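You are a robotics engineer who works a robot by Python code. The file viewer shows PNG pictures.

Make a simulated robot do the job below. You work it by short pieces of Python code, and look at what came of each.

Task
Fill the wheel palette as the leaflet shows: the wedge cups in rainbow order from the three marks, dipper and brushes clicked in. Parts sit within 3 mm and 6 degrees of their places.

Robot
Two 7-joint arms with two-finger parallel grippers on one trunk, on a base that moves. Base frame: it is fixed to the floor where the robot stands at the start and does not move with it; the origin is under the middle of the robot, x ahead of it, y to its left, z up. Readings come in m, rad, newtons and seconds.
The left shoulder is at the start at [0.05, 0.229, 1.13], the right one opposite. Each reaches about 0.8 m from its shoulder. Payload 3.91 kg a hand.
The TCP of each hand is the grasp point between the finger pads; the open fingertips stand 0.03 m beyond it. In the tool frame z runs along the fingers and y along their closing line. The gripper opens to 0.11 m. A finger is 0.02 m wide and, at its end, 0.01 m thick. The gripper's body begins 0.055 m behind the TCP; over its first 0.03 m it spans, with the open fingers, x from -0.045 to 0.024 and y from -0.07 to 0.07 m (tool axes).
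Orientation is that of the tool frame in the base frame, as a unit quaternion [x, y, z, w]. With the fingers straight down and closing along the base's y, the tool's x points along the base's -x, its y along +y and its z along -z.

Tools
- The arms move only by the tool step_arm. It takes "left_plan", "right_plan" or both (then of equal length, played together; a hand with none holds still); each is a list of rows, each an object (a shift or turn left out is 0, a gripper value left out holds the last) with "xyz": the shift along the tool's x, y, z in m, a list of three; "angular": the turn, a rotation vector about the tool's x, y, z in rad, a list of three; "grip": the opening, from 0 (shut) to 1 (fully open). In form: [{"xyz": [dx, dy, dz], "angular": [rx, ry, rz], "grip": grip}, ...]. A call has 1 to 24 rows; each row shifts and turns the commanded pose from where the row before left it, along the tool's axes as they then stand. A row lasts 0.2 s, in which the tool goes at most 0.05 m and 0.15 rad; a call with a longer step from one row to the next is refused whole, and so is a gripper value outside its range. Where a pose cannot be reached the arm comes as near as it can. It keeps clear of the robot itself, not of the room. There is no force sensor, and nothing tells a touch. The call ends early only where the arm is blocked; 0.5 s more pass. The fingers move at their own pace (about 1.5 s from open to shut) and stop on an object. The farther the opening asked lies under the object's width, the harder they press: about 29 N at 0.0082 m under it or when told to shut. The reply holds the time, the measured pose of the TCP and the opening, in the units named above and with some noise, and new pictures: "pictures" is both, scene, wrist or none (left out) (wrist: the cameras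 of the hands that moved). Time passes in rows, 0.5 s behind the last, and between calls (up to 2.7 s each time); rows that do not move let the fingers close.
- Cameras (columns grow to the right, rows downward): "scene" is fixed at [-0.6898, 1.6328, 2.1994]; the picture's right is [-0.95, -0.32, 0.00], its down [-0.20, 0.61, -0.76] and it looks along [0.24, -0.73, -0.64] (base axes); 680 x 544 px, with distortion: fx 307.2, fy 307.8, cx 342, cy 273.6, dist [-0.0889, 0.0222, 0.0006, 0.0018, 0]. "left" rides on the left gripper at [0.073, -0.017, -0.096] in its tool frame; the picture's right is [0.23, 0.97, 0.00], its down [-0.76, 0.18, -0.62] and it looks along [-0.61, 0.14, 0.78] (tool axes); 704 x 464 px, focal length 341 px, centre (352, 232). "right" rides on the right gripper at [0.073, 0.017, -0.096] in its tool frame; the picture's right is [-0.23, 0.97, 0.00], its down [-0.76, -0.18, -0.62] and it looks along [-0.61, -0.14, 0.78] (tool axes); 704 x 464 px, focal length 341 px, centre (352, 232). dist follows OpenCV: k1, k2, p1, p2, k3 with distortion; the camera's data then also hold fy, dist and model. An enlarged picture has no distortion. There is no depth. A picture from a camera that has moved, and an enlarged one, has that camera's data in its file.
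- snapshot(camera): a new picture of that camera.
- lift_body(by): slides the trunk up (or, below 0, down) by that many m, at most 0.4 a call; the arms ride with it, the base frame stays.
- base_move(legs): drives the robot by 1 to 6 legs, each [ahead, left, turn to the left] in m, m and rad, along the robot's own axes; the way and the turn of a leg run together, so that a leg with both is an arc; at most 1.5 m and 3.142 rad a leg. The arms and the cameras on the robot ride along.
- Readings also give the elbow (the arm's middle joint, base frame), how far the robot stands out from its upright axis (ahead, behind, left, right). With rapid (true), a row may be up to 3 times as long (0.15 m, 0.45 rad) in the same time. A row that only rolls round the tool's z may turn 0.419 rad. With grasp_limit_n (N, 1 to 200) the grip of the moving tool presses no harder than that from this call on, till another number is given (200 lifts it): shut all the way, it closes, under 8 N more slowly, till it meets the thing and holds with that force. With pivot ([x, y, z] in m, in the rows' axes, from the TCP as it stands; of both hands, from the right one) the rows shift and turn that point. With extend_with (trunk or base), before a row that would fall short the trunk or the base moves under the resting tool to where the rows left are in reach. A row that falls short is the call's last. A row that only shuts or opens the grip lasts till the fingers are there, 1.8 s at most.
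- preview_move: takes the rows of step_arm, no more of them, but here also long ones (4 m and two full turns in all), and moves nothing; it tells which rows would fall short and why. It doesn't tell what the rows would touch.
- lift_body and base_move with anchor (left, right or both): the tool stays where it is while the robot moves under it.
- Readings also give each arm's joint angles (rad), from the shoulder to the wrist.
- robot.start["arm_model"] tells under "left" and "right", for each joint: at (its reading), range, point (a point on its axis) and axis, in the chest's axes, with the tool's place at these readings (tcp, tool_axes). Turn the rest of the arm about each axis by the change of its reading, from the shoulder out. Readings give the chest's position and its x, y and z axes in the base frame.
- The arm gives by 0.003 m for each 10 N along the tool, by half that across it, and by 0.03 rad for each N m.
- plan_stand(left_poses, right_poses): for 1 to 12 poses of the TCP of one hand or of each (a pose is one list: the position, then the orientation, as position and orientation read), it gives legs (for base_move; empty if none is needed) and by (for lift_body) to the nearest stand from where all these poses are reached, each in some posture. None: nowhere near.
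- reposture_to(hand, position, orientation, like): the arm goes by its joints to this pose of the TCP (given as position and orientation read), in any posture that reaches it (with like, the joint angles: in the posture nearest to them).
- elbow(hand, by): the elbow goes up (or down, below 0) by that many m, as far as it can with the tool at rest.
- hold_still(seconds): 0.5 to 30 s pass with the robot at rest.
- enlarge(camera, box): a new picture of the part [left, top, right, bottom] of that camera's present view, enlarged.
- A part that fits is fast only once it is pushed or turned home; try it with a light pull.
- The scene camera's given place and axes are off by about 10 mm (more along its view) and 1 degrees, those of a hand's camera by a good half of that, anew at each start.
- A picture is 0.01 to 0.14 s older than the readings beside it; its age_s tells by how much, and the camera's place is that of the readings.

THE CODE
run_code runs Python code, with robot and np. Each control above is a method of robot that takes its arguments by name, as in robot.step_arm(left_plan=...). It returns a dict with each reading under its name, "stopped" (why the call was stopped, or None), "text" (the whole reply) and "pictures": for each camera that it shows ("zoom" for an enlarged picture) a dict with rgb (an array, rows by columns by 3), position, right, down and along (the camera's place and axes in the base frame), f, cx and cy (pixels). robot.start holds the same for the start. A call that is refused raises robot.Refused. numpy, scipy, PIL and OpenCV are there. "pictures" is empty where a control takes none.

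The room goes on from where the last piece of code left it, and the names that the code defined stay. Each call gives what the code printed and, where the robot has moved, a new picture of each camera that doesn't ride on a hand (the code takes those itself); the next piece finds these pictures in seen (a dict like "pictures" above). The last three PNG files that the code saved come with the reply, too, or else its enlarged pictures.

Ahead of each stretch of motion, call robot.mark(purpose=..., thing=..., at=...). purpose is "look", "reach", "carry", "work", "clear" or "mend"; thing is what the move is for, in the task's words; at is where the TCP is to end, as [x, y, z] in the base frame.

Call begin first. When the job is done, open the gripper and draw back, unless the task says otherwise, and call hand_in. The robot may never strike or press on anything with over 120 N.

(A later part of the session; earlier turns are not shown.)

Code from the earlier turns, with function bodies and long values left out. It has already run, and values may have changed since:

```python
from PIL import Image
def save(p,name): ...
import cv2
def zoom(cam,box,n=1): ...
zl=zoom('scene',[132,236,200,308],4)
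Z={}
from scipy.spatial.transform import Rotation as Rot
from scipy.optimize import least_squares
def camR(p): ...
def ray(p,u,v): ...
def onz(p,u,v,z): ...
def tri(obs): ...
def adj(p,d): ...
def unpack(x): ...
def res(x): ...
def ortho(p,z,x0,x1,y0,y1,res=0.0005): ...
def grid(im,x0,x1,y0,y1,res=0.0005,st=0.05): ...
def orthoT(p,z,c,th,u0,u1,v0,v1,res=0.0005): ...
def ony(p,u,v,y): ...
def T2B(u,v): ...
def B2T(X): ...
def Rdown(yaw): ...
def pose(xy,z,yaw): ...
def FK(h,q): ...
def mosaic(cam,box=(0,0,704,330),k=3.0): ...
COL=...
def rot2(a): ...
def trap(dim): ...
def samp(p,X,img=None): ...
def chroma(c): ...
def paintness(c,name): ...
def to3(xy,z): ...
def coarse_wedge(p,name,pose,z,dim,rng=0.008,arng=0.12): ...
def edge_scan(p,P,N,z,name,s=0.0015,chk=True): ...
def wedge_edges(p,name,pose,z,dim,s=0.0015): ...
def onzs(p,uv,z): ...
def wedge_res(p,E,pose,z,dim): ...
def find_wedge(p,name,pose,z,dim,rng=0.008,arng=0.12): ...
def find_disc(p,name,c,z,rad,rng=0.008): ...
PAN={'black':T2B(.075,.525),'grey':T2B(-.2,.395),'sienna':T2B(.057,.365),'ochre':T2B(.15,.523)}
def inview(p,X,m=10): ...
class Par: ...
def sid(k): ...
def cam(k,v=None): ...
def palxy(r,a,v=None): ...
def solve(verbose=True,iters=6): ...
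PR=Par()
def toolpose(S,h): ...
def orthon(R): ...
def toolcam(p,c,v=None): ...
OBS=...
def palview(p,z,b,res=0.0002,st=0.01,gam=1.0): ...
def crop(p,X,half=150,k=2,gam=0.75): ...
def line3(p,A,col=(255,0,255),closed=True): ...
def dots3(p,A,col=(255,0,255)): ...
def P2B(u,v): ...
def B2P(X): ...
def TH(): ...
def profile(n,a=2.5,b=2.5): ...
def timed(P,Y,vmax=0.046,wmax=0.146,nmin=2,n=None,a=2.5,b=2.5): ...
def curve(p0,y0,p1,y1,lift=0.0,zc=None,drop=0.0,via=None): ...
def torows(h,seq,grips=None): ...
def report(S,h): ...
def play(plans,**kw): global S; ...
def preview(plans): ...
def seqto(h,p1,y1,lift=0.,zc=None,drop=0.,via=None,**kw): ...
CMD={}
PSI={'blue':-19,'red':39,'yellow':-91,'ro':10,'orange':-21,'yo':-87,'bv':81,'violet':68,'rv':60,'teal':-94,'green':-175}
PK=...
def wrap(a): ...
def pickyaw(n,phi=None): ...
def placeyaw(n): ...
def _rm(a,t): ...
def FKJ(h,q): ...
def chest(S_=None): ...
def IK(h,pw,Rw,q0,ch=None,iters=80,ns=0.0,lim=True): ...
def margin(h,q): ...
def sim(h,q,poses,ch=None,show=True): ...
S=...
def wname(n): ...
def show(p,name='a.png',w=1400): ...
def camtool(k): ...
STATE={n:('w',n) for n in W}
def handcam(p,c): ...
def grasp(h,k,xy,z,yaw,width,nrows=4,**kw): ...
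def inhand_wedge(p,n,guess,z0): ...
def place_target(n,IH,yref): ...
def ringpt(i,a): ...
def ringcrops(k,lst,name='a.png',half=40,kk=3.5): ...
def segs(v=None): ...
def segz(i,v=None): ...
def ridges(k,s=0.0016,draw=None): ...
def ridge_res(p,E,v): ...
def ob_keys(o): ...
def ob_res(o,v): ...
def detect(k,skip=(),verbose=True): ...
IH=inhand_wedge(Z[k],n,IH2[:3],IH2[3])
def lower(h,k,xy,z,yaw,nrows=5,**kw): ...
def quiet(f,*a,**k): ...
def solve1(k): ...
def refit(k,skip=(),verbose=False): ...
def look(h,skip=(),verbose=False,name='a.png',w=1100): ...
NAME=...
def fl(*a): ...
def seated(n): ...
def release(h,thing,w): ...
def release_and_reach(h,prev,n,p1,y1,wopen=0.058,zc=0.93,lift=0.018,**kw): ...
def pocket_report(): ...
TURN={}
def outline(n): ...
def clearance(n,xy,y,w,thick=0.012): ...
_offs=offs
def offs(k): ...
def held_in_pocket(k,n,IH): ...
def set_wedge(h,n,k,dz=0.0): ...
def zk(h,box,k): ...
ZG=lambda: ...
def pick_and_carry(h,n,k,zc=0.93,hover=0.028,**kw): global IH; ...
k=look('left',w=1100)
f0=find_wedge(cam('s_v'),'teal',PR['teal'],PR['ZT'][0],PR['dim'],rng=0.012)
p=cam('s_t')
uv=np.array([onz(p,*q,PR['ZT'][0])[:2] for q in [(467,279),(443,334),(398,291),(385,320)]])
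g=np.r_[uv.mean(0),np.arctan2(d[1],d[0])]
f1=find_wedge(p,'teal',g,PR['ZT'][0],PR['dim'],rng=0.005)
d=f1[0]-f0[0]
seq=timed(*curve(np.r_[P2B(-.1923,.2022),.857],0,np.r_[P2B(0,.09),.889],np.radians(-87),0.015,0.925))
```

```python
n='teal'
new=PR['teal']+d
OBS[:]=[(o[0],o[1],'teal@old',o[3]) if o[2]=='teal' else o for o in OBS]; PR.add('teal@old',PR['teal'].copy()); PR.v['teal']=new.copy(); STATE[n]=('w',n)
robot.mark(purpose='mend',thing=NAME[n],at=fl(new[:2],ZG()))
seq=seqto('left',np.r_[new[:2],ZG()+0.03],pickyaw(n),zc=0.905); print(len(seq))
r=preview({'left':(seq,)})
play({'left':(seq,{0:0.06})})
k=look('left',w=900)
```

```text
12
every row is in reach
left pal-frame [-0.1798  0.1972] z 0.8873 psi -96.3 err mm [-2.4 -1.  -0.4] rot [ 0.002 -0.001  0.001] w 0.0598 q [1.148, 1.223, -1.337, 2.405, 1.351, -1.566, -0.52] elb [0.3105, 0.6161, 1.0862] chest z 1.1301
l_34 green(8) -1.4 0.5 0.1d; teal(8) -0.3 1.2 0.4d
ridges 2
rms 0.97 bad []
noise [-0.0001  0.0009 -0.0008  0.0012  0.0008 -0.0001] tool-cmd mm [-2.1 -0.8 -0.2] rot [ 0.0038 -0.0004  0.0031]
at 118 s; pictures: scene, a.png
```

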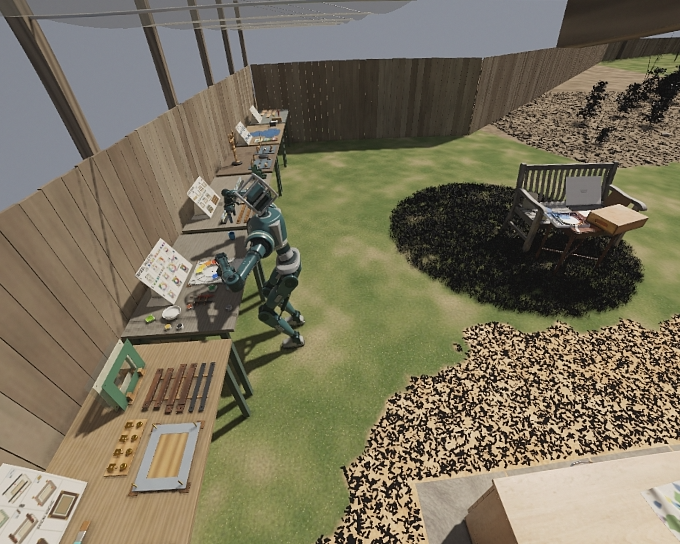

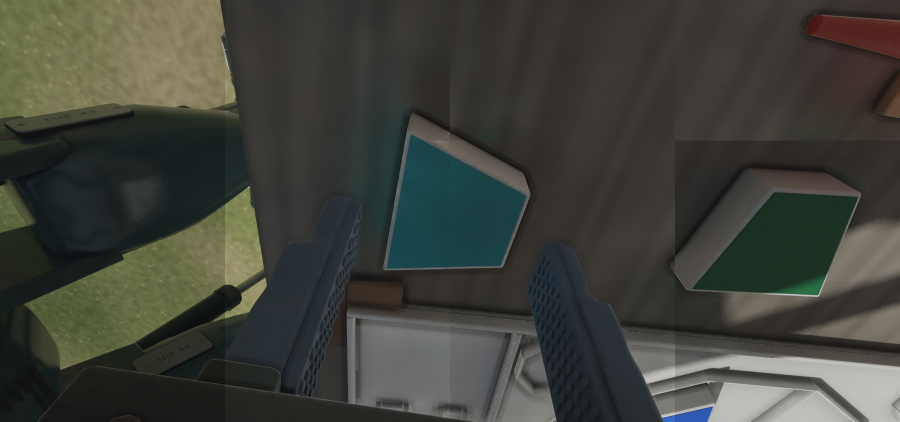

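```python
lib10=r'''
def grasp_lift(h,k,xy,z,yaw,width,lift=0.045,nrows=4,nl=5,**kw):
    o,r=offs(k); p1=np.r_[xy,z]-o; y1=yaw-r[2]; seq=seqto(h,p1,y1,n=nrows); seq+=[seq[-1]]*4; gi=len(seq)-3
    w=np.cumsum(profile(nl)); seq+=[(p1+[0,0,lift*f/w[-1]],y1) for f in w]
    play({h:(seq,{gi:width})},**kw)
def go(h,seq,grips=None,**kw):
    print('rows',len(seq)); r=preview({h:(seq,)})
    if 'every row is in reach' not in r['text']: raise RuntimeError('not in reach')
    play({h:(seq,grips)},**kw)
def pick_wedge(h,n,k):
    global IH
    y=pickyaw(n); grasp_lift(h,k,PR[n][:2],ZG(),y,0.030)
    p=mosaic(h,box=(200,60,500,280),k=3); show(p,'c.png',600)
    if not 0.042<S[h+'_grip_width']<0.048: raise RuntimeError('lost')
    IH=inhand_wedge(p,n,np.r_[0,0,wrap(PR[n][2]-y)],PR['ZT'][0]-ZG()); STATE[n]=(None,None)
def carry_wedge(h,n,zc=0.92,hover=0.028,**kw):
    global IH
    xy,y=place_target(n,IH,CMD[h]['y']+TURN.get(n,wrap(TH()+np.radians(PK[n])-PR[n][2]))); zp=PR['ZW'][0]-IH[3]
    robot.mark(purpose='carry',thing=NAME[n],at=fl(xy,zp))
    go(h,seqto(h,np.r_[xy,zp+hover],y,zc=zc,**kw))
    if not 0.042<S[h+'_grip_width']<0.048: raise RuntimeError('lost')
    k=look(h,w=900); IH=inhand_wedge(Z[k],n,IH[:3],IH[3]); return k
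'''
exec(lib10)
pick_wedge('left','teal',k)
k=carry_wedge('left','teal',zc=0.91); pocket_report()
```

```text
left pal-frame [-0.1766  0.1971] z 0.9029 psi -96.0 err mm [-0.6 -0.4  0.4] rot [ 0.001  0.002 -0.007] w 0.0456 q [1.21, 1.227, -1.34, 2.407, 1.405, -1.587, -0.524] elb [0.3143, 0.6145, 1.0912] chest z 1.13
in hand mm [-0.36 -0.01] deg -89.70 z -18.30 (grasp -19.20) edges [0, 1, 2, 3] res [-0.04 -0.04  0.13  0.07 -0.13 -0.09  0.08  0.11]
rows 13
every row is in reach
left pal-frame [-0.0034  0.0905] z 0.8912 psi -180.3 err mm [-2.7 -1.5  2.2] rot [-0.002 -0.    -0.002] w 0.0455 q [1.346, 0.602, -1.422, 1.669, 1.391, -1.607, -2.108] elb [0.4964, 0.5602, 1.0729] chest z 1.1298
l_35 blue(4) -2.1 -1.6 -0.2d; red(4) -1.3 -2.7 -0.1d; yellow(6) -0.5 -2.2 -0.0d; ro(6) -1.1 -2.7 -0.3d; green(8) -2.0 -0.2 -0.0d
ridges 16
rms 0.99 bad []
noise [-0.0005 -0.0018  0.0003  0.0014 -0.0021  0.0017] tool-cmd mm [-2.7 -0.4  1.2] rot [-0.0036  0.0024 -0.0005]
in hand mm [-2.87  0.18] deg -89.96 z -18.30 (grasp -18.30) edges [0, 3] res [ 0.   -0.   -0.01  0.01]
   blue [-0.57 -0.5 ] 0.04 deg;   red [ 0.08 -0.61] -0.04 deg;   yellow [ 0.31 -0.5 ] 0.17 deg;   ro [ 0.21 -0.61] -0.10 deg;   orange [-0.45 -0.45] -0.05 deg;   bv [-0.06 -0.13] -0.06 deg;   violet [ 0.36 -0.09] 0.06 deg;   yo [-0.03 -0.55] -0.13 deg; ZW-ZT 4.18
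at 124 s; pictures: scene, c.png, a.png
```

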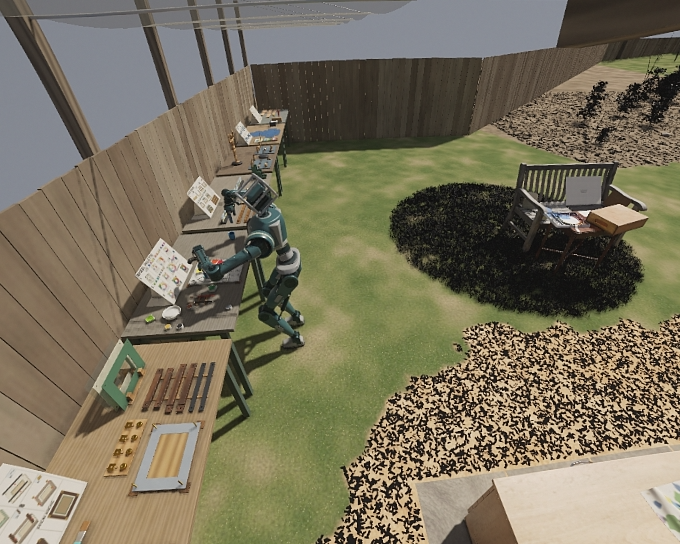

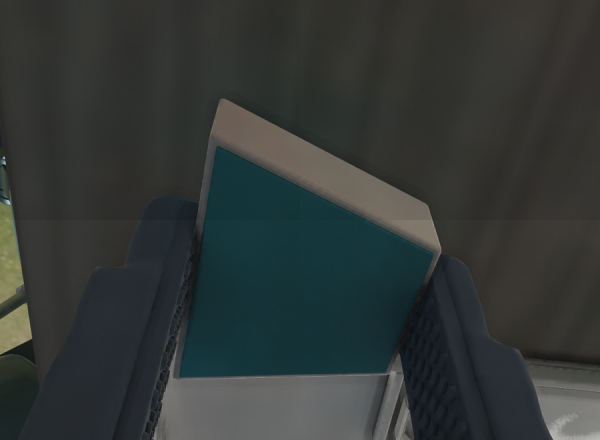

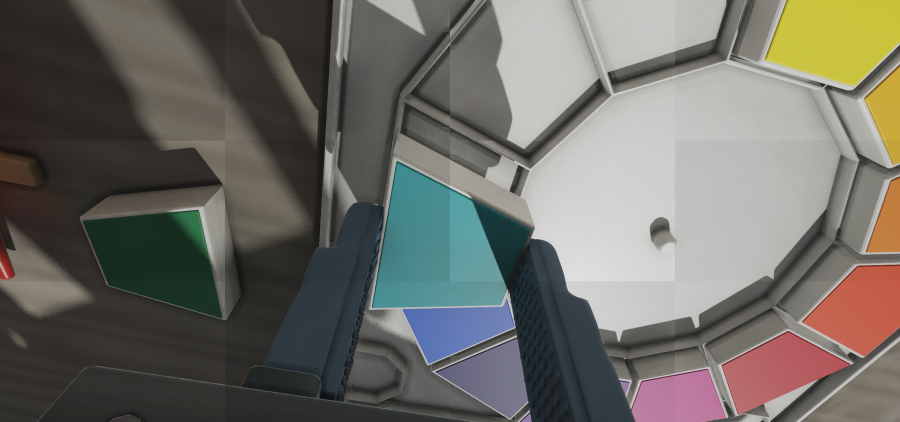

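```python
p=mosaic('left',box=(260,80,450,260),k=5); show(p,'a.png',950)
COL['teal2']=(75,155,160)
q=handcam(p,'l')
E=wedge_edges(q,'teal2',np.array([-0.0028,0,-np.pi/2]),-0.0183,PR['dim'],s=0.002); print(E)
def res6(q,E,x,dim):
    R=Rot.from_rotvec([x[4],x[5],0]).as_matrix(); qq=dict(q); c=np.r_[x[:2],x[3]]
    qq['position']=R.T@(q['position']-c); qq['right'],qq['down'],qq['along']=camR(q)@R
    return wedge_res(qq,E,np.r_[0,0,x[2]],0.0,dim)
r=least_squares(lambda x:res6(q,E,x,PR['dim'])*1e4,[-0.0028,0,-np.pi/2,-0.0183,0,0],x_scale=[1e-3,1e-3,.02,1e-3,.02,.02]); print(r.x,r.fun*0.1)
```

```text
[[  0.     227.948  359.1717]
 [  0.     164.8285 734.1185]
 [  1.     229.171  802.9467]
 [  1.     497.2236 797.0373]
 [  2.     675.5325 751.0319]
 [  2.     745.673  573.81  ]
 [  3.     710.4717 461.8052]
 [  3.     356.1056 281.0006]]
[-0.0004  0.     -1.5687 -0.0239  0.0006 -0.0248] [-0.0065  0.0005 -0.0156  0.0244 -0.0144  0.0037  0.0284 -0.0195]
at 124 s; pictures: a.png
```

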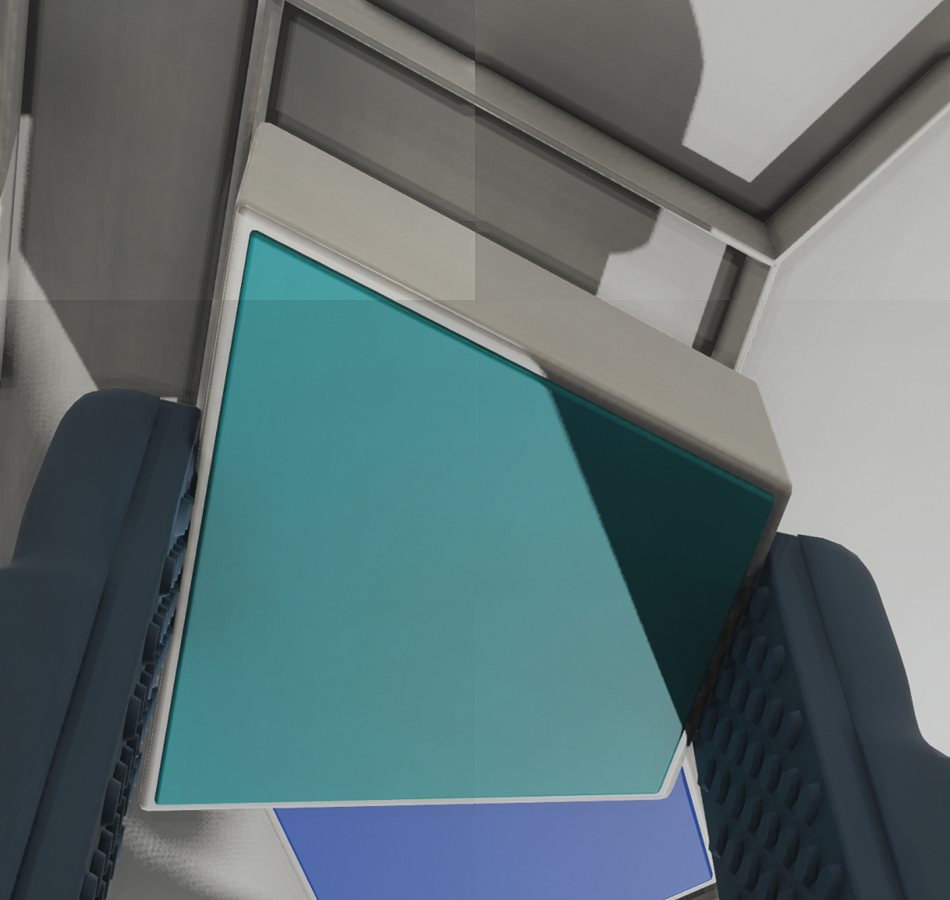

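```python
def inhand_wedge(p,n,guess,z0):
    q=handcam(p,p['cam'][0]); best=None
    for zz_ in (z0,z0-0.003,z0-0.006):
        for nm in [n]+([n+'2'] if n+'2' in COL else []):
            f=find_wedge(q,nm,guess,zz_,PR['dim'],rng=0.005,arng=0.06)
            if f is None: continue
            sc=len(f[1])-np.abs(f[2]).mean()*1e3
            if best is None or sc>best[0]: best=(sc,f,zz_)
        if best is not None and len(best[1][1])==8: break
    po,E,_=best[1]; r=least_squares(lambda x:np.r_[wedge_res(q,E,x[:3],x[3],PR['dim'])/1e-4,(x[3]-z0)/0.003],np.r_[po,best[2]],x_scale=[1e-3,1e-3,.02,1e-3],loss='soft_l1')
    print('in hand mm',(r.x[:2]*1e3).round(2),'deg %.2f'%np.degrees(r.x[2]),'z %.2f (before %.2f)'%(r.x[3]*1e3,z0*1e3),'edges',sorted(set(E[:,0].astype(int).tolist())),'res',(r.fun[:-1]*0.1).round(2))
    return r.x
IH=np.array([-0.0001,0,r.x[2],-0.0239])
k=set_wedge('left','teal',k,dz=0.0003)
```

```text
offset [-1.4 -0.2  0.9] [-0.0018  0.0012 -0.0003] shift [  1.6   0.3 -22.9]
left pal-frame [0.0005 0.0903] z 0.8667 psi -180.1 err mm [-0.6 -0.4  0.6] rot [ 0.     0.    -0.003] w 0.0455 q [1.307, 0.593, -1.44, 1.641, 1.353, -1.567, -2.122] elb [0.4962, 0.5549, 1.063] chest z 1.1299
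l_36 blue(6) -0.9 0.0 -0.1d; red(4) -0.8 -0.5 -0.1d; ro(4) -0.7 -0.6 -0.1d; green(8) -0.9 0.8 -0.0d
ridges 13
rms 0.99 bad []
noise [-0.0001 -0.0006  0.0004  0.0016 -0.0031  0.0017] tool-cmd mm [-1.5  0.3  1.1] rot [-0.0036  0.001  -0.0014]
in hand mm [-0.79 -0.03] deg -89.91 z -23.16 (before -23.90) edges [0, 1, 2, 3] res [-0.07 -0.05  0.19  0.09 -0.19 -0.34  0.1   0.15]
cup - pocket (radial, tangential) mm [ 0.48 -0.71] z-ZT 5.35 deg -0.09
at 126 s; pictures: scene, b.png
```

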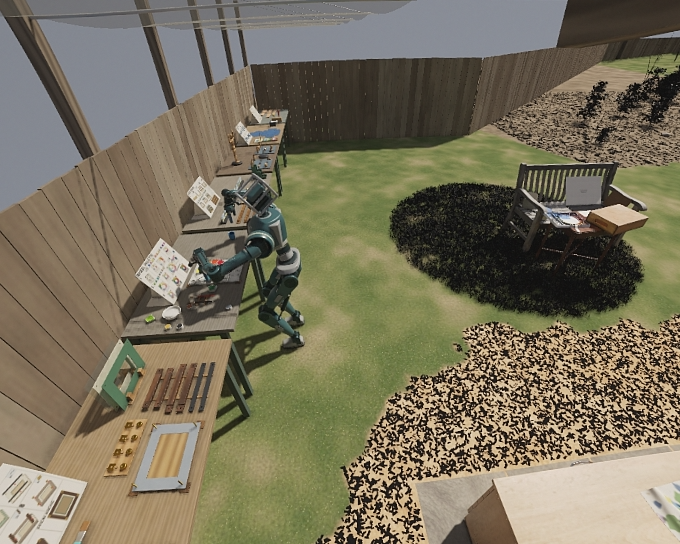

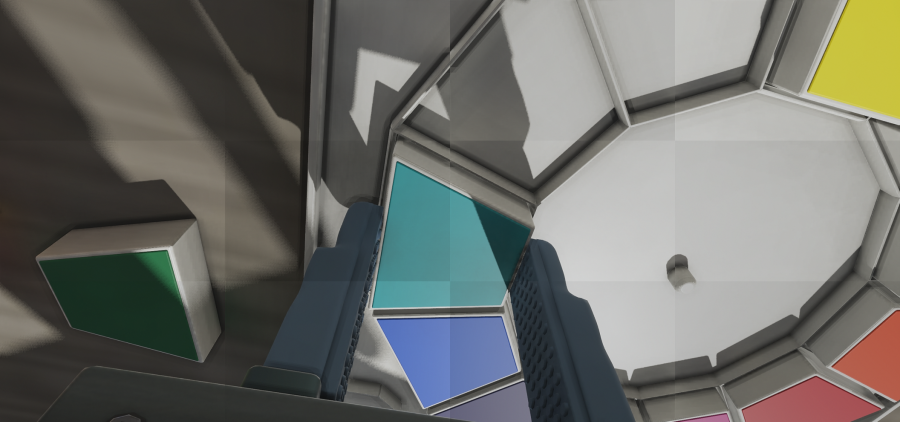

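```python
n='green'
release_and_reach('left','teal',n,np.r_[PR[n][:2],ZG()+0.03],pickyaw(n),zc=0.90); seated('teal')
k=look('left',w=900); pocket_report()
```

```text
rows 7
every row is in reach
left pal-frame [-0.0515  0.2016] z 0.8884 psi -176.1 err mm [-0.8 -1.1  0.5] rot [-0.003 -0.005 -0.003] w 0.0578 q [1.292, 0.988, -1.395, 1.922, 1.408, -1.564, -2.161] elb [0.3905, 0.6037, 1.0798] chest z 1.1303
l_37 blue(8) -1.2 0.1 -0.2d; bv(4) -1.4 0.2 -0.2d; violet(6) -1.3 0.0 -0.3d; green(8) -0.8 0.3 -0.0d; teal(8) -0.8 0.4 -0.3d
ridges 4
rms 1.0 bad [('l_37', 'ridge', 3.7)]
noise [ 0.0009 -0.0003 -0.0005  0.0002  0.0005  0.0026] tool-cmd mm [-1.4 -1.3  0.5] rot [-0.0018 -0.0034 -0.0001]
   blue [-0.54 -0.43] 0.03 deg;   red [ 0.1  -0.63] -0.03 deg;   yellow [ 0.28 -0.48] 0.18 deg;   ro [ 0.22 -0.62] -0.08 deg;   orange [-0.47 -0.46] -0.04 deg;   bv [ 0.01 -0.09] -0.04 deg;   violet [ 0.41 -0.1 ] 0.06 deg;   teal [ 0.19 -0.39] -0.13 deg;   yo [-0.05 -0.55] -0.12 deg; ZW-ZT 4.18
at 128 s; pictures: scene, a.png
```

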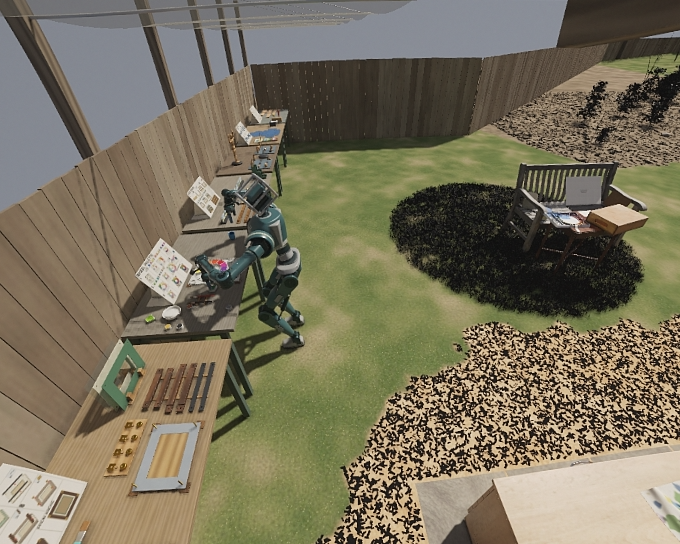

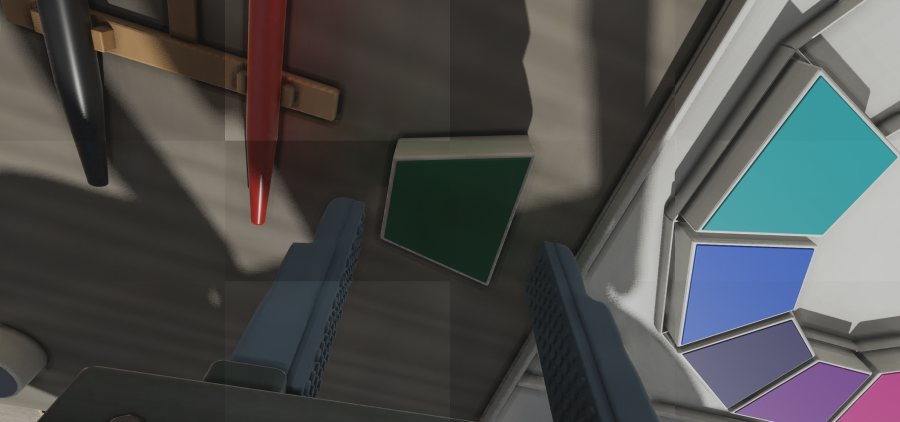

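```python
OBS[:]=[o for o in OBS if not(o[0]=='l_37' and o[1]=='ridge')]
def pick_wedge(h,n,k,lim=15):
    global IH
    y=pickyaw(n); grasp_lift(h,k,PR[n][:2],ZG(),y,0.030,grasp_limit_n=lim)
    p=mosaic(h,box=(200,60,500,280),k=3); show(p,'c.png',600)
    if not 0.042<S[h+'_grip_width']<0.048: raise RuntimeError('lost')
    IH=inhand_wedge(p,n,np.r_[0,0,wrap(PR[n][2]-y)],PR['ZT'][0]-ZG()); STATE[n]=(None,None)
kbr1=k
pick_wedge('left','green',k)
k=carry_wedge('left','green',zc=0.905); pocket_report()
```

```text
left pal-frame [-0.0498  0.2024] z 0.9022 psi -176.1 err mm [-0.3 -0.3 -0.1] rot [-0.001 -0.002 -0.004] w 0.0461 q [1.316, 0.99, -1.389, 1.922, 1.429, -1.587, -2.166] elb [0.3896, 0.6061, 1.0896] chest z 1.1334
in hand mm [-1.09 -0.16] deg 90.05 z -18.18 (before -19.20) edges [0, 1, 3] res [-0.01  0.01  0.01 -0.01  0.   -0.  ]
rows 20
every row is in reach
left pal-frame [0.044  0.0772] z 0.8880 psi -30.1 err mm [-1.8 -1.9 -1. ] rot [ 0.     0.004 -0.001] w 0.0461 q [1.29, 0.459, -1.304, 1.419, 1.3, -1.67, 0.379] elb [0.5291, 0.5308, 1.055] chest z 1.1297
l_38 yellow(8) 0.4 0.3 -0.1d; ro(4) 0.6 0.7 0.1d; orange(8) 0.7 0.6 0.0d; teal(8) 0.7 -0.0 0.1d; yo(8) 0.0 0.6 -0.1d
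ridges 10
rms 1.03 bad [('l_38', 'yo@p', 3.4)]
noise [ 0.0003 -0.0003 -0.0008 -0.0003  0.0015 -0.001 ] tool-cmd mm [-1.9 -0.6  0.8] rot [ 0.0002  0.0027 -0.0037]
in hand mm [-1.1  -0.16] deg 90.06 z -18.18 (before -18.18) edges [0, 1] res [-0.  0.  0. -0.]
   blue [-0.54 -0.46] 0.04 deg;   red [ 0.09 -0.62] -0.03 deg;   yellow [ 0.3  -0.49] 0.15 deg;   ro [ 0.22 -0.6 ] -0.08 deg;   orange [-0.42 -0.44] -0.02 deg;   bv [-0.02 -0.11] -0.04 deg;   violet [ 0.36 -0.1 ] 0.05 deg;   teal [ 0.23 -0.41] -0.11 deg;   yo [-0.05 -0.53] -0.12 deg; ZW-ZT 4.17
at 136 s; pictures: scene, c.png, a.png
```

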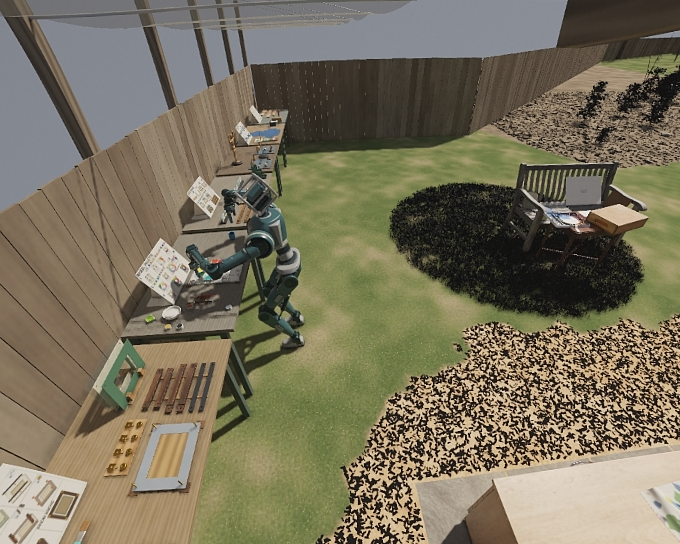

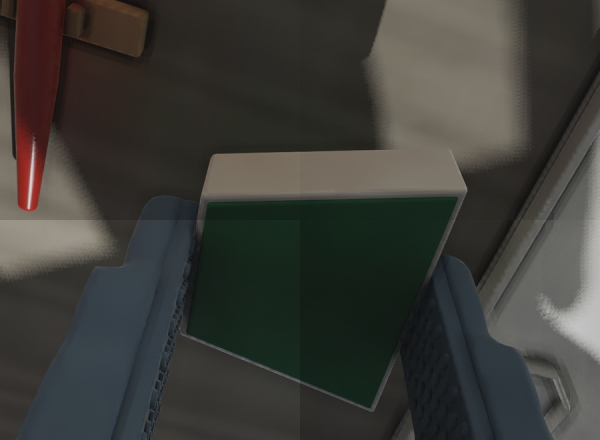

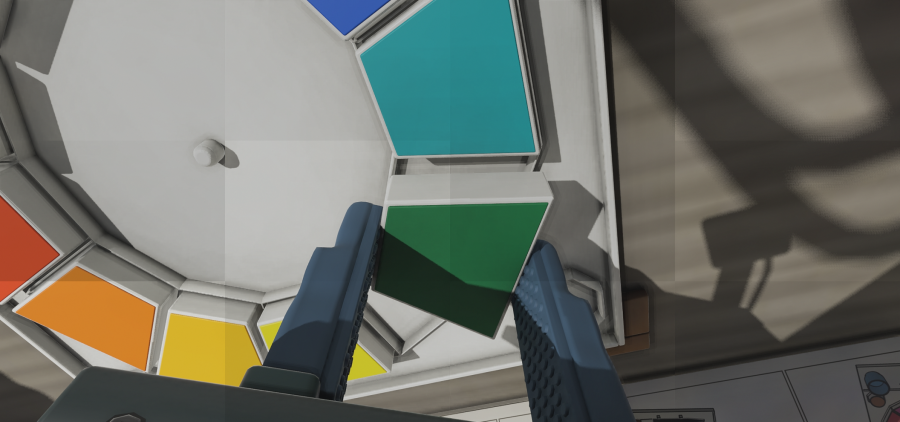

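```python
OBS[:]=[o for o in OBS if not(o[0]=='l_38' and o[2]=='yo@p')]
k=set_wedge('left','green',k,dz=0.0)
c,A=chest()
X,e=tri([(cam('l_9'),92*1.92,367*1.92),(cam('l_32'),80*2.3467,108*2.3467),(cam('l_34'),70*2.3467,121*2.3467)]); print('left plate',A.T@(X-c)+[0,0,c[2]],e)
X,e=tri([(cam('l_32'),170*2.3467,347*2.3467),(cam('l_34'),172*2.3467,350*2.3467)]); print('right plate',A.T@(X-c)+[0,0,c[2]],e)
# table edge
for kk,uv in [('l_32',[(278,20),(289,240)]),('l_34',[(223,20),(262,270)])]:
    print([B2P(onz(cam(kk),u*2.3467,v*2.3467,0.8185)) for u,v in uv])
print('stand',B2P(c),np.degrees(np.arctan2(A[1,0],A[0,0])-TH()))
# side view of the thigh: scene picture from the start, laid on the plane y=0.13
p=cam('s_leg') if 's_leg' in Z else None
xs=np.arange(0.4,-0.35,-0.001); zs=np.arange(1.1,0.0,-0.001); XX,ZZ=np.meshgrid(xs,zs); ims=[]
for yy in (0.13,0.2):
    im=samp(adj(Z['s_leg'],PR['Ds']),np.stack([XX,np.full_like(XX,yy),ZZ],-1)).clip(0,255).astype(np.uint8)
    for x in np.arange(-0.3,0.4,0.1): cv2.line(im,(int((0.4-x)*1000),0),(int((0.4-x)*1000),1100),(255,255,0),1); cv2.putText(im,'%.1f'%x,(int((0.4-x)*1000),12),0,.5,(255,255,0))
    for z in np.arange(0.1,1.1,0.1): cv2.line(im,(0,int((1.1-z)*1000)),(750,int((1.1-z)*1000)),(255,255,0),1); cv2.putText(im,'%.1f'%z,(0,int((1.1-z)*1000)),0,.5,(255,255,0))
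    ims.append(im)
Image.fromarray(np.hstack(ims)).save('a.png')
```

```text
offset [-1.  -0.3  0.7] [ 0.0001  0.0014 -0.0018] shift [  1.    0.3 -28.7]
left pal-frame [0.0464 0.077 ] z 0.8601 psi -30.0 err mm [-0.5 -1.4 -0.2] rot [ 0.002 -0.002  0.001] w 0.0461 q [1.26, 0.456, -1.344, 1.396, 1.281, -1.604, 0.372] elb [0.5255, 0.5296, 1.0474] chest z 1.129
l_39 orange(4) 0.1 0.5 -0.4d; teal(8) -0.1 0.8 -0.1d
ridges 6
rms 1.0 bad [('l_38', 'ridge', 2.6)]
noise [-0.0009  0.0001  0.0001 -0.0012 -0.0017  0.0015] tool-cmd mm [-1.5 -0.7  1.4] rot [0.0032 0.0012 0.0021]
in hand mm [-0.92 -0.03] deg 89.95 z -18.46 (before -18.18) edges [0, 1, 2, 3] res [-0.03 -0.05  0.1   0.04 -0.05 -0.15  0.07  0.06]
cup - pocket (radial, tangential) mm [-0.35  0.38] z-ZT 4.54 deg 0.12
left plate [0.0101 0.185  0.6318] [0.0005, 0.0007, 0.0012]
right plate [0.0688 0.0019 0.6961] [0.0026, 0.0026]
[array([-0.2581,  0.2521]), array([-0.2585,  0.1694])]
[array([-0.2589,  0.2478]), array([-0.2596,  0.15  ])]
stand [-0.478  -0.0516] 0.4661134067257627
at 137 s; pictures: scene, b.png, a.png
```

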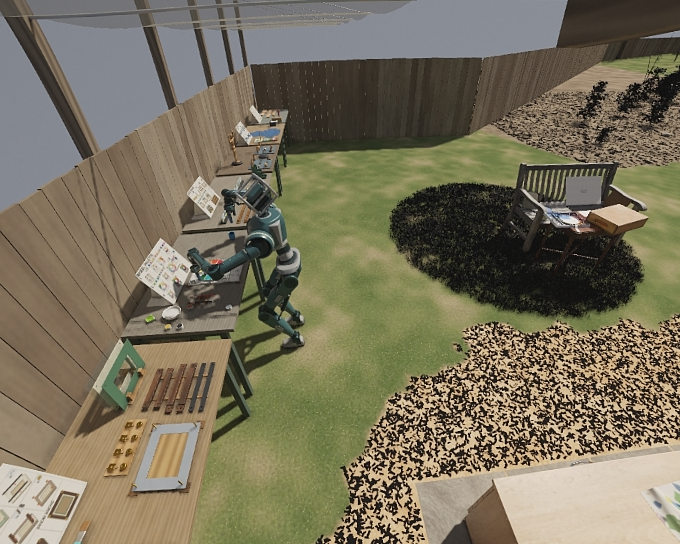

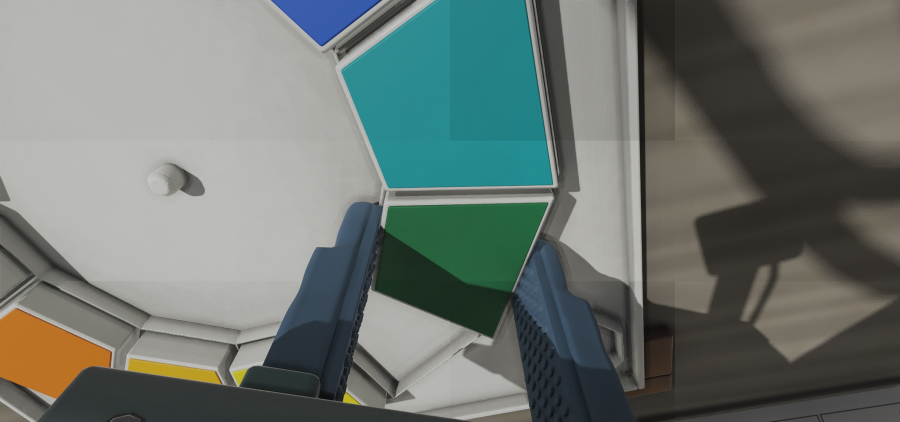

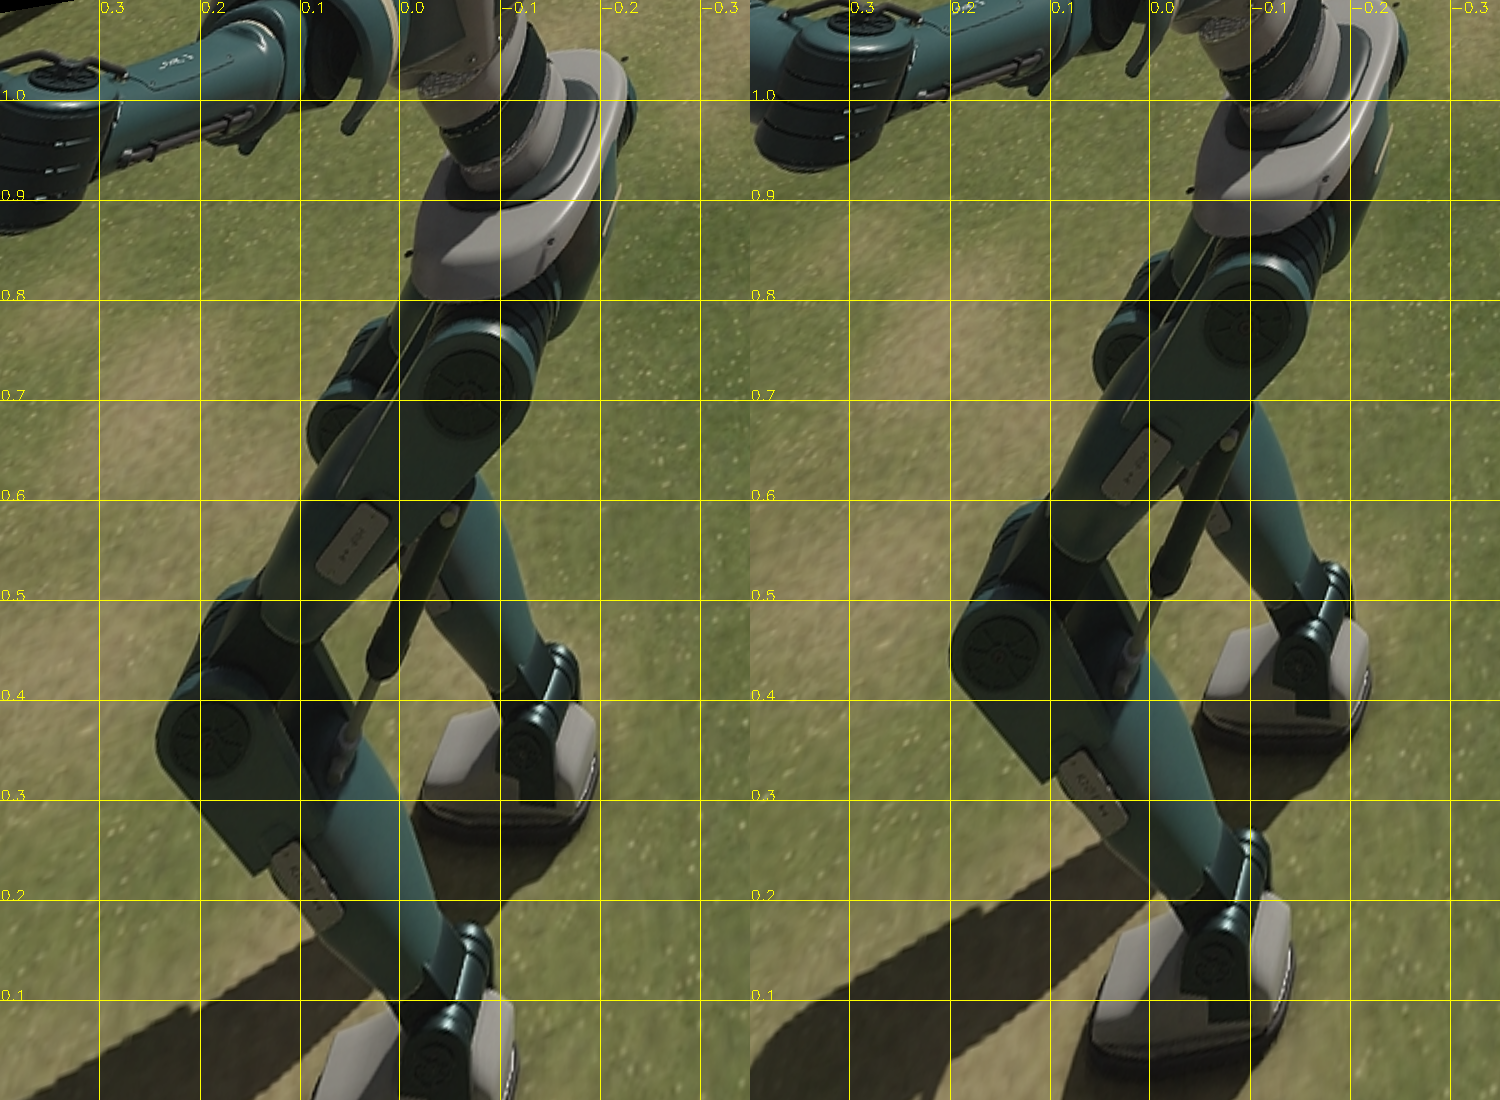

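```python
for kk in ['s_e','s_p','s_q']:
    for n in ['blue','red','yellow','ro','orange','violet','rv','green','teal','bv']:
        key=n+'@old' if n+'@old' in PR.v else n; p=cam(kk)
        if inview(p,np.r_[PR[key][:2],PR['ZT'][0]],40):
            f=find_wedge(p,n,PR[key],PR['ZT'][0],PR['dim'],rng=0.012)
            if f and len(f[1])>=6: OBS.append((kk,'w',key,f[1]))
solve(verbose=True); print(PR['Ds'])
Z['s_yg']=zoom('scene',[135,290,195,335],3); save(Z['s_yg'],'a.png')
f=find_wedge(cam('s_yg'),'yg',PR['yg'],PR['ZT'][0],PR['dim'],rng=0.015); print(f[0],PR['yg'],B2P(f[0]),np.degrees(f[0][2]-TH())); PR.v['yg']=f[0].copy()
# leaflet corners
pl=adj(zl,PR['Ds'])
BL,e=tri([(pl,405,519),(cam('l_1'),860,790),(cam('r_1'),2103,484)]); print('BL',B2P(BL),BL[2],e)
BR,e=tri([(pl,555,226),(cam('r_1'),1014,662)]); print('BR',B2P(BR),BR[2],e)
for nm,uv,ref in [('TL',(90,302),BL),('TR',(299,19),BR)]:
    o,d=ray(pl,*uv); vdir=np.array([-np.sin(TH()),np.cos(TH()),0]); t=((ref-o)@vdir)/(d@vdir); X=o+t*d; print(nm,B2P(X),X[2])
for n in PAN: print(n,B2P(PR[n]))
```

```text
rms 0.99 bad [('l_38', 'ridge', 2.7)]
Dl [-0.0004 -0.0027 -0.0027 -0.0007 -0.0044  0.0064] +- [0.0001 0.0006 0.0008 0.0004 0.0005 0.0005]
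Dr [-0.0046 -0.0024 -0.0101 -0.0031 -0.0025  0.0033] +- [0.0005 0.0007 0.0009 0.0015 0.0014 0.0011]
pal [0.7884 0.3141 0.4077] +- [0.0001 0.0001 0.0005]
ZT [0.8386] +- [0.001]
ZP [0.8386] +- [0.001]
ZF [0.8232] +- [0.001]
ZW [0.8428] +- [0.001]
dim [0.0543 0.0307 0.0439] +- [0. 0. 0.]
rp [0.0164] +- [0.]
rm [0.091  0.0089] +- [0.0001 0.    ]
ring [0.0658 0.1159 0.83  ] +- [0.     0.0001 0.001 ]
[ 0.0044 -0.0021 -0.0086 -0.0073  0.0148 -0.0204]
[ 0.8766  0.8436 -1.9372] [ 0.8855  0.8418 -1.9313] [0.2908 0.4511] -134.35399197898911
BL [0.1815 0.3271] 0.823055024525761 [0.0006, 0.0013, 0.0014]
BR [ 0.1749 -0.0933] 0.8219759530237911 [0.001, 0.001]
TL [0.3286 0.3271] 1.0866054971511647
TR [ 0.323  -0.0933] 1.0846364124557322
black [0.0723 0.5302]
grey [-0.2027  0.3968]
sienna [0.0575 0.3669]
ochre [0.1476 0.5285]
at 137 s; pictures: a.png
```

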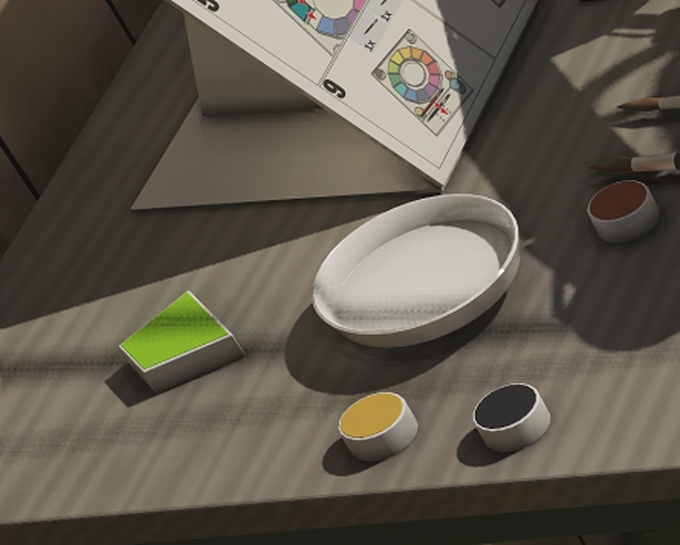

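```python
lib11=r'''
def stand(u,v,hd,z=None):
    c=np.r_[P2B(u,v),S['chest position'][2] if z is None else z]; return c,Rot.from_euler('z',TH()+np.radians(hd)).as_matrix()
HP=[(x,y,z,0.0) for x in(-.012,.012) for y in(-.05,.05) for z in(.05,0,-.05)]+[(x,y,z,0.0) for x in(-.045,.024) for y in(-.07,0,.07) for z in(-.055,-.085)]+[(0,0,z,0.06) for z in(-.12,-.16,-.2,-.23)]+[(.085,-.018,-.11,.035)]
HP=np.array(HP)
def leafdist(p,y):
    X=p+Rdown(y).apply(HP[:,:3]); L=np.c_[(X[:,:2]-PR['pal'][:2])@rot2(TH()),X[:,2]]
    a=np.array([0.176,0.821]); b=np.array([0.33,1.088]); t=np.clip(((L[:,[0,2]]-a)@(b-a))/((b-a)@(b-a)),0,1); d1=np.linalg.norm(L[:,[0,2]]-a-t[:,None]*(b-a),axis=1)
    dv=np.maximum(0,np.maximum(L[:,1]-0.33,-0.095-L[:,1])); return (np.hypot(d1,dv)-HP[:,3]).min()
def legto(u,v,hd):
    c,A=chest(); y0=np.arctan2(A[1,0],A[0,0]); a=TH()+np.radians(hd)-y0; d=rot2(y0).T@(P2B(u,v)-c[:2])
    V=np.eye(2) if abs(a)<1e-6 else np.array([[np.sin(a)/a,-(1-np.cos(a))/a],[(1-np.cos(a))/a,np.sin(a)/a]]); return [float(x) for x in np.r_[np.linalg.solve(V,d),a]]
def along_leg(leg,f):
    c,A=chest(); y0=np.arctan2(A[1,0],A[0,0]); a=leg[2]*f+1e-9; V=np.array([[np.sin(a)/a,-(1-np.cos(a))/a],[(1-np.cos(a))/a,np.sin(a)/a]]); return c[:2]+rot2(y0)@V@np.array(leg[:2])*f,y0+a
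def ride(h,leg,f=1.0,C=None):
    C=CMD[h] if C is None else C; c0,y0=along_leg(leg,0); c1,y1=along_leg(leg,f); return np.r_[c1+rot2(y1-y0)@(C['p'][:2]-c0),C['p'][2]],C['y']+y1-y0
def drive(leg):
    global S
    c0,A0=chest(); S=robot.base_move(legs=[leg]); c1,A1=chest(); print(S['stopped'],'stand',B2P(c1),np.degrees(np.arctan2(A1[1,0],A1[0,0])-TH()))
    dy=np.arctan2(A1[1,0],A1[0,0])-np.arctan2(A0[1,0],A0[0,0])
    for h in CMD:
        p=np.r_[c1[:2]+rot2(dy)@(CMD[h]['p'][:2]-c0[:2]),CMD[h]['p'][2]]; y=CMD[h]['y']+dy; CMD[h]={'p':p,'y':y,'R':Rdown(y)}; report(S,h)
'''
exec(lib11)
PSI['yg']=136; TURN['yg']=wrap(TH()+np.radians(30)-PR['yg'][2])-2*np.pi; print(np.degrees(TURN['yg']))
SB=(-0.437,0.154,-25); leg=legto(*SB); print(leg)
c0,y0=along_leg(leg,0); c1,y1=along_leg(leg,1)
pre={'p':np.r_[c0+rot2(y0-y1)@(PR['yg'][:2]-c1),0.915],'y':pickyaw('yg')+y0-y1}; print(B2P(pre['p']),np.degrees(pre['y']-TH()))
for f in np.linspace(0,1,6):
    p,y=ride('left',leg,f,pre); pr_,_=ride('right',leg,f); print(B2P(p).round(3),round(leafdist(p,y),3),B2P(pr_).round(3))
print('at grasp',leafdist(np.r_[PR['yg'][:2],0.857],pickyaw('yg')))
q=sim('left',np.array(S['left_joint angles']),[('now',CMD['left']['p'],CMD['left']['y']),('pre',pre['p'],pre['y'])])
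rd=np.radians
poses=[('yg',np.r_[PR['yg'][:2],0.915],pickyaw('yg')),('yg',np.r_[PR['yg'][:2],0.857],pickyaw('yg')),(' place',np.r_[palxy(.091,rd(30)),0.861],TH()-rd(60))]
for n,pk,ps in [('black',(.112,.112),-45),('ochre',(-.112,.112),-135),('sienna',(-.112,-.112),-45)]:
    poses+=[(n,np.r_[PR[n],0.86],TH()+rd(ps)),(' place',np.r_[P2B(*pk),0.89],TH()+rd(ps))]
sim('left',q,poses,ch=stand(*SB))
```

```text
-195.64600802101089
[-0.003680085190918387, 0.2114130955511869, -0.4445056848355941]
[0.0514 0.5295] 161.11430773166276
[0.051 0.53 ] 0.197 [-0.127 -0.41 ]
[0.102 0.522] 0.162 [-0.16  -0.398]
[0.151 0.511] 0.129 [-0.191 -0.383]
[0.199 0.495] 0.098 [-0.221 -0.364]
[0.246 0.475] 0.073 [-0.249 -0.344]
[0.291 0.451] 0.054 [-0.275 -0.321]
at grasp 0.055451688986132786
now        [ 1.4   0.47 -1.56  1.39  1.44 -1.48  0.4 ] e 0.0000 margin 0.53 j6 elbow [ 0.33  0.35 -0.05]
pre        [ 1.48  0.9  -1.46  0.57  1.51 -1.55  2.47] e 0.0000 margin 0.46 j6 elbow [ 0.26  0.46 -0.02]
yg         [ 1.47  0.9  -1.43  0.57  1.49 -1.55  2.47] e 0.0000 margin 0.45 j6 elbow [ 0.26  0.46 -0.02]
yg         [ 1.33  0.85 -1.32  0.48  1.43 -1.46  2.43] e 0.0000 margin 0.45 j4 elbow [ 0.26  0.45 -0.05]
 place     [ 1.45  0.48 -1.64  1.45  1.48 -1.43  0.37] e 0.0000 margin 0.57 j6 elbow [ 0.33  0.36 -0.03]
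black      [ 1.07  1.75 -1.41  1.75  1.6  -1.23 -0.34] e 0.0000 margin 0.76 j4 elbow [0.02 0.54 0.02]
 place     [ 1.49  0.67 -1.6   1.52  1.51 -1.48  0.51] e 0.0000 margin 0.52 j6 elbow [ 0.3   0.41 -0.02]
ochre      [ 1.18  1.52 -1.41  1.43  1.59 -1.34 -2.02] e 0.0000 margin 0.67 j6 elbow [ 0.08  0.54 -0.01]
 place     [ 1.54  0.64 -1.72  2.26  1.44 -1.46 -0.29] e 0.0000 margin 0.25 j4 elbow [ 0.31  0.4  -0.01]
sienna     [ 1.21  1.48 -1.46  2.    1.44 -1.36  0.19] e 0.0000 margin 0.51 j4 elbow [ 0.1   0.54 -0.01]
 place     [ 1.54 -0.06 -1.69  1.41  1.56 -1.45  1.12] e 0.0000 margin 0.34 j2 elbow [ 0.36  0.19 -0.01]
at 137 s; pictures: none, as the robot has not moved
```

```python
robot.mark(purpose='reach',thing=NAME['yg'],at=fl(PR['yg'][:2],ZG()))
P_,Y_=curve(CMD['left']['p'],CMD['left']['y'],pre['p'],pre['y'],0.018,0.925)
print('leaflet room',min(leafdist(p,y) for p,y in zip(P_[::4],Y_[::4])))
seq=[(CMD['left']['p'],CMD['left']['y'])]+timed(P_,Y_,wmax=0.22)
try:
    go('left',seq,{0:0.058})
except robot.Refused as e:
    print('refused',e)
    seq=[(CMD['left']['p'],CMD['left']['y'])]+timed(P_,Y_); print(len(seq))
else:
    seated('green')
    k=look('left',w=900)
```

```text
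leaflet room 0.08883624184612292
rows 19
every row is in reach
refused row 4 steps farther than a row can; nothing moved
27
at 137 s; pictures: scene
```

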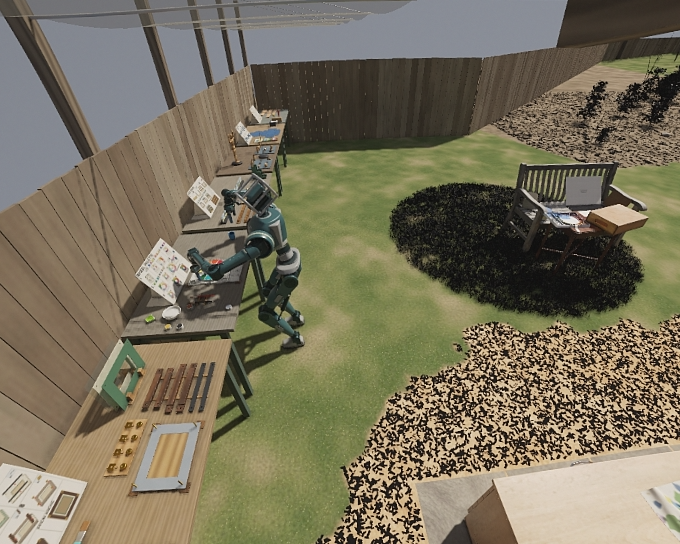

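```python
pB=np.r_[P2B(0.20,0.48),0.915]; yB=pickyaw('yg')-np.radians(30)
pre={'p':np.r_[c0+rot2(y0-y1)@(pB[:2]-c1),0.915],'y':yB+y0-y1}; print(B2P(pre['p']),np.degrees(pre['y']-TH()))
print([round(leafdist(*ride('left',leg,f,pre)),3) for f in np.linspace(0,1,6)])
P2,Y2=curve(pB,yB,np.r_[PR['yg'][:2],ZG()+0.03],pickyaw('yg'),zc=0.91); print('approach room',min(leafdist(p,y) for p,y in zip(P2[::4],Y2[::4])))
P_,Y_=curve(CMD['left']['p'],CMD['left']['y'],pre['p'],pre['y'],0.018,0.925)
print('leaflet room',min(leafdist(p,y) for p,y in zip(P_[::4],Y_[::4])))
seq=[(CMD['left']['p'],CMD['left']['y'])]+timed(P_,Y_)
assert len(seq)<=24,len(seq)
go('left',seq,{0:0.058}); seated('green')
drive(leg)
k=look('left',w=900)
```

```text
[-0.0431  0.5166] 131.11430773166276
[np.float64(0.233), np.float64(0.197), np.float64(0.162), np.float64(0.125), np.float64(0.088), np.float64(0.051)]
approach room 0.03650731651362732
leaflet room 0.09326117253356478
rows 23
every row is in reach
left pal-frame [-0.0453  0.5151] z 0.9163 psi 131.1 err mm [-1.5 -2.2  1.3] rot [-0.003 -0.003  0.002] w 0.0578 q [1.105, 1.312, -1.04, 1.279, 1.442, -1.611, 2.218] elb [0.2844, 0.6132, 1.0957] chest z 1.1311
None stand [-0.4368  0.1543] -25.53694568709723
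left pal-frame [0.2029 0.4721] z 0.9162 psi 105.1 err mm [-0.1 -2.6  1.2] rot [-0.003 -0.001  0.003] w 0.0578 q [1.105, 1.312, -1.04, 1.281, 1.44, -1.611, 2.217] elb [0.4869, 0.8033, 1.0967] chest z 1.1313
right pal-frame [-0.2782 -0.3225] z 1.0498 psi -25.9 err mm [ 0.3 -0.7 -0.2] rot [ 0.004 -0.002 -0.001] w 0.1101 q [1.559, 1.395, -1.175, 2.073, -1.379, 1.904, -2.421] elb [0.4292, -0.2535, 1.1366] chest z 1.1313
l_40 yg(6) 0.3 -0.2 0.4d; ochre(72) 1.0 -0.8
ridges 0
rms 0.98 bad [('l_38', 'ridge', 2.6)]
noise [-0.0001  0.0006  0.0004  0.0013 -0.0003 -0.0004] tool-cmd mm [-2.  -1.7  1.5] rot [-0.0018 -0.003   0.0022]
at 145 s; pictures: scene, a.png
```

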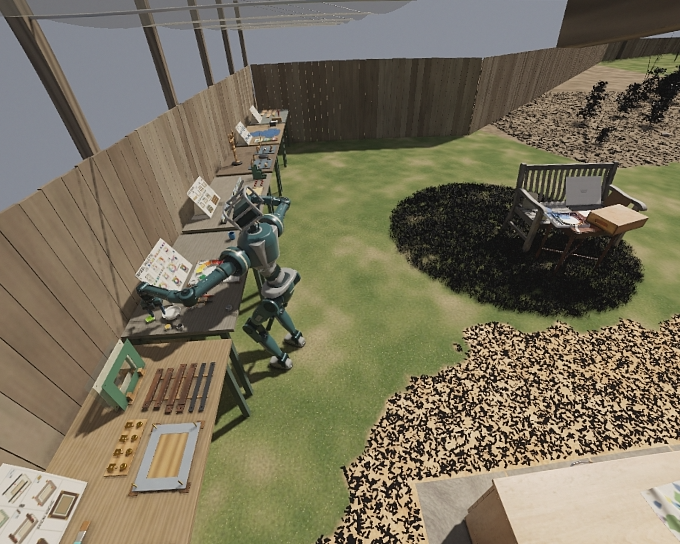

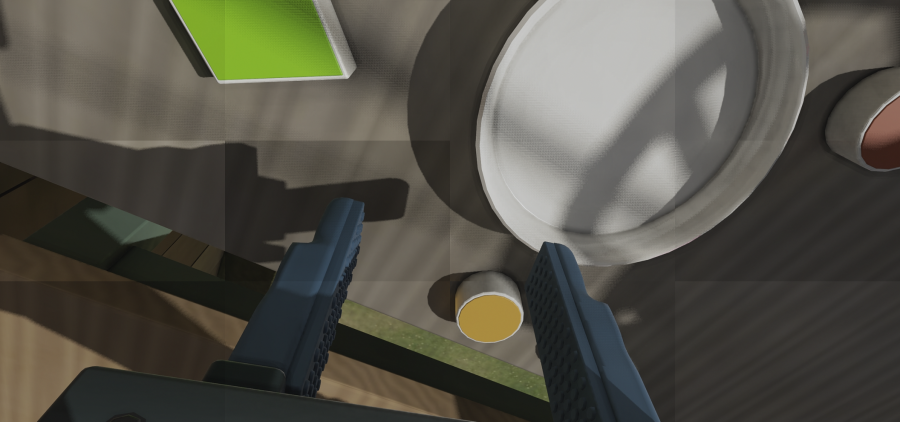

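```python
kdish2=k
n='yg'; h='left'
o,r=_offs(k); o=o*0.65; p1=np.r_[PR[n][:2],ZG()]-o; y1=pickyaw(n)
P2,Y2=curve(CMD[h]['p'],CMD[h]['y'],p1,y1,zc=0.905,drop=0.03,via=[-0.004,0.009,0]); print('room',min(leafdist(p,y) for p,y in zip(P2[::4],Y2[::4])))
seq=timed(P2,Y2,vmax=0.025,wmax=0.12,b=3.5); seq+=[seq[-1]]*4; gi=len(seq)-3
w=np.cumsum(profile(5)); seq+=[(p1+[0,0,0.045*f/w[-1]],y1) for f in w]
go(h,seq,{gi:0.03},grasp_limit_n=15)
p=mosaic(h,box=(200,60,500,280),k=3); show(p,'c.png',600)
if not 0.042<S[h+'_grip_width']<0.048: raise RuntimeError('lost')
IH=inhand_wedge(p,n,np.r_[0,0,wrap(PR[n][2]-y1)],PR['ZT'][0]-ZG()); STATE[n]=(None,None)
```

```text
room 0.041291029963103076
rows 18
every row is in reach
left pal-frame [0.2899 0.4522] z 0.9030 psi 136.0 err mm [-2.1 -0.9  1.1] rot [-0.006  0.001 -0.002] w 0.0463 q [1.306, 0.894, -1.018, 0.592, 1.199, -1.621, 2.461] elb [0.5962, 0.7336, 1.0868] chest z 1.1301
in hand mm [-0.31 -0.04] deg 90.08 z -18.45 (before -19.20) edges [0, 1, 2, 3] res [-0.07 -0.01  0.09  0.04 -0.08 -0.07  0.11  0.03]
at 150 s; pictures: scene, c.png
```

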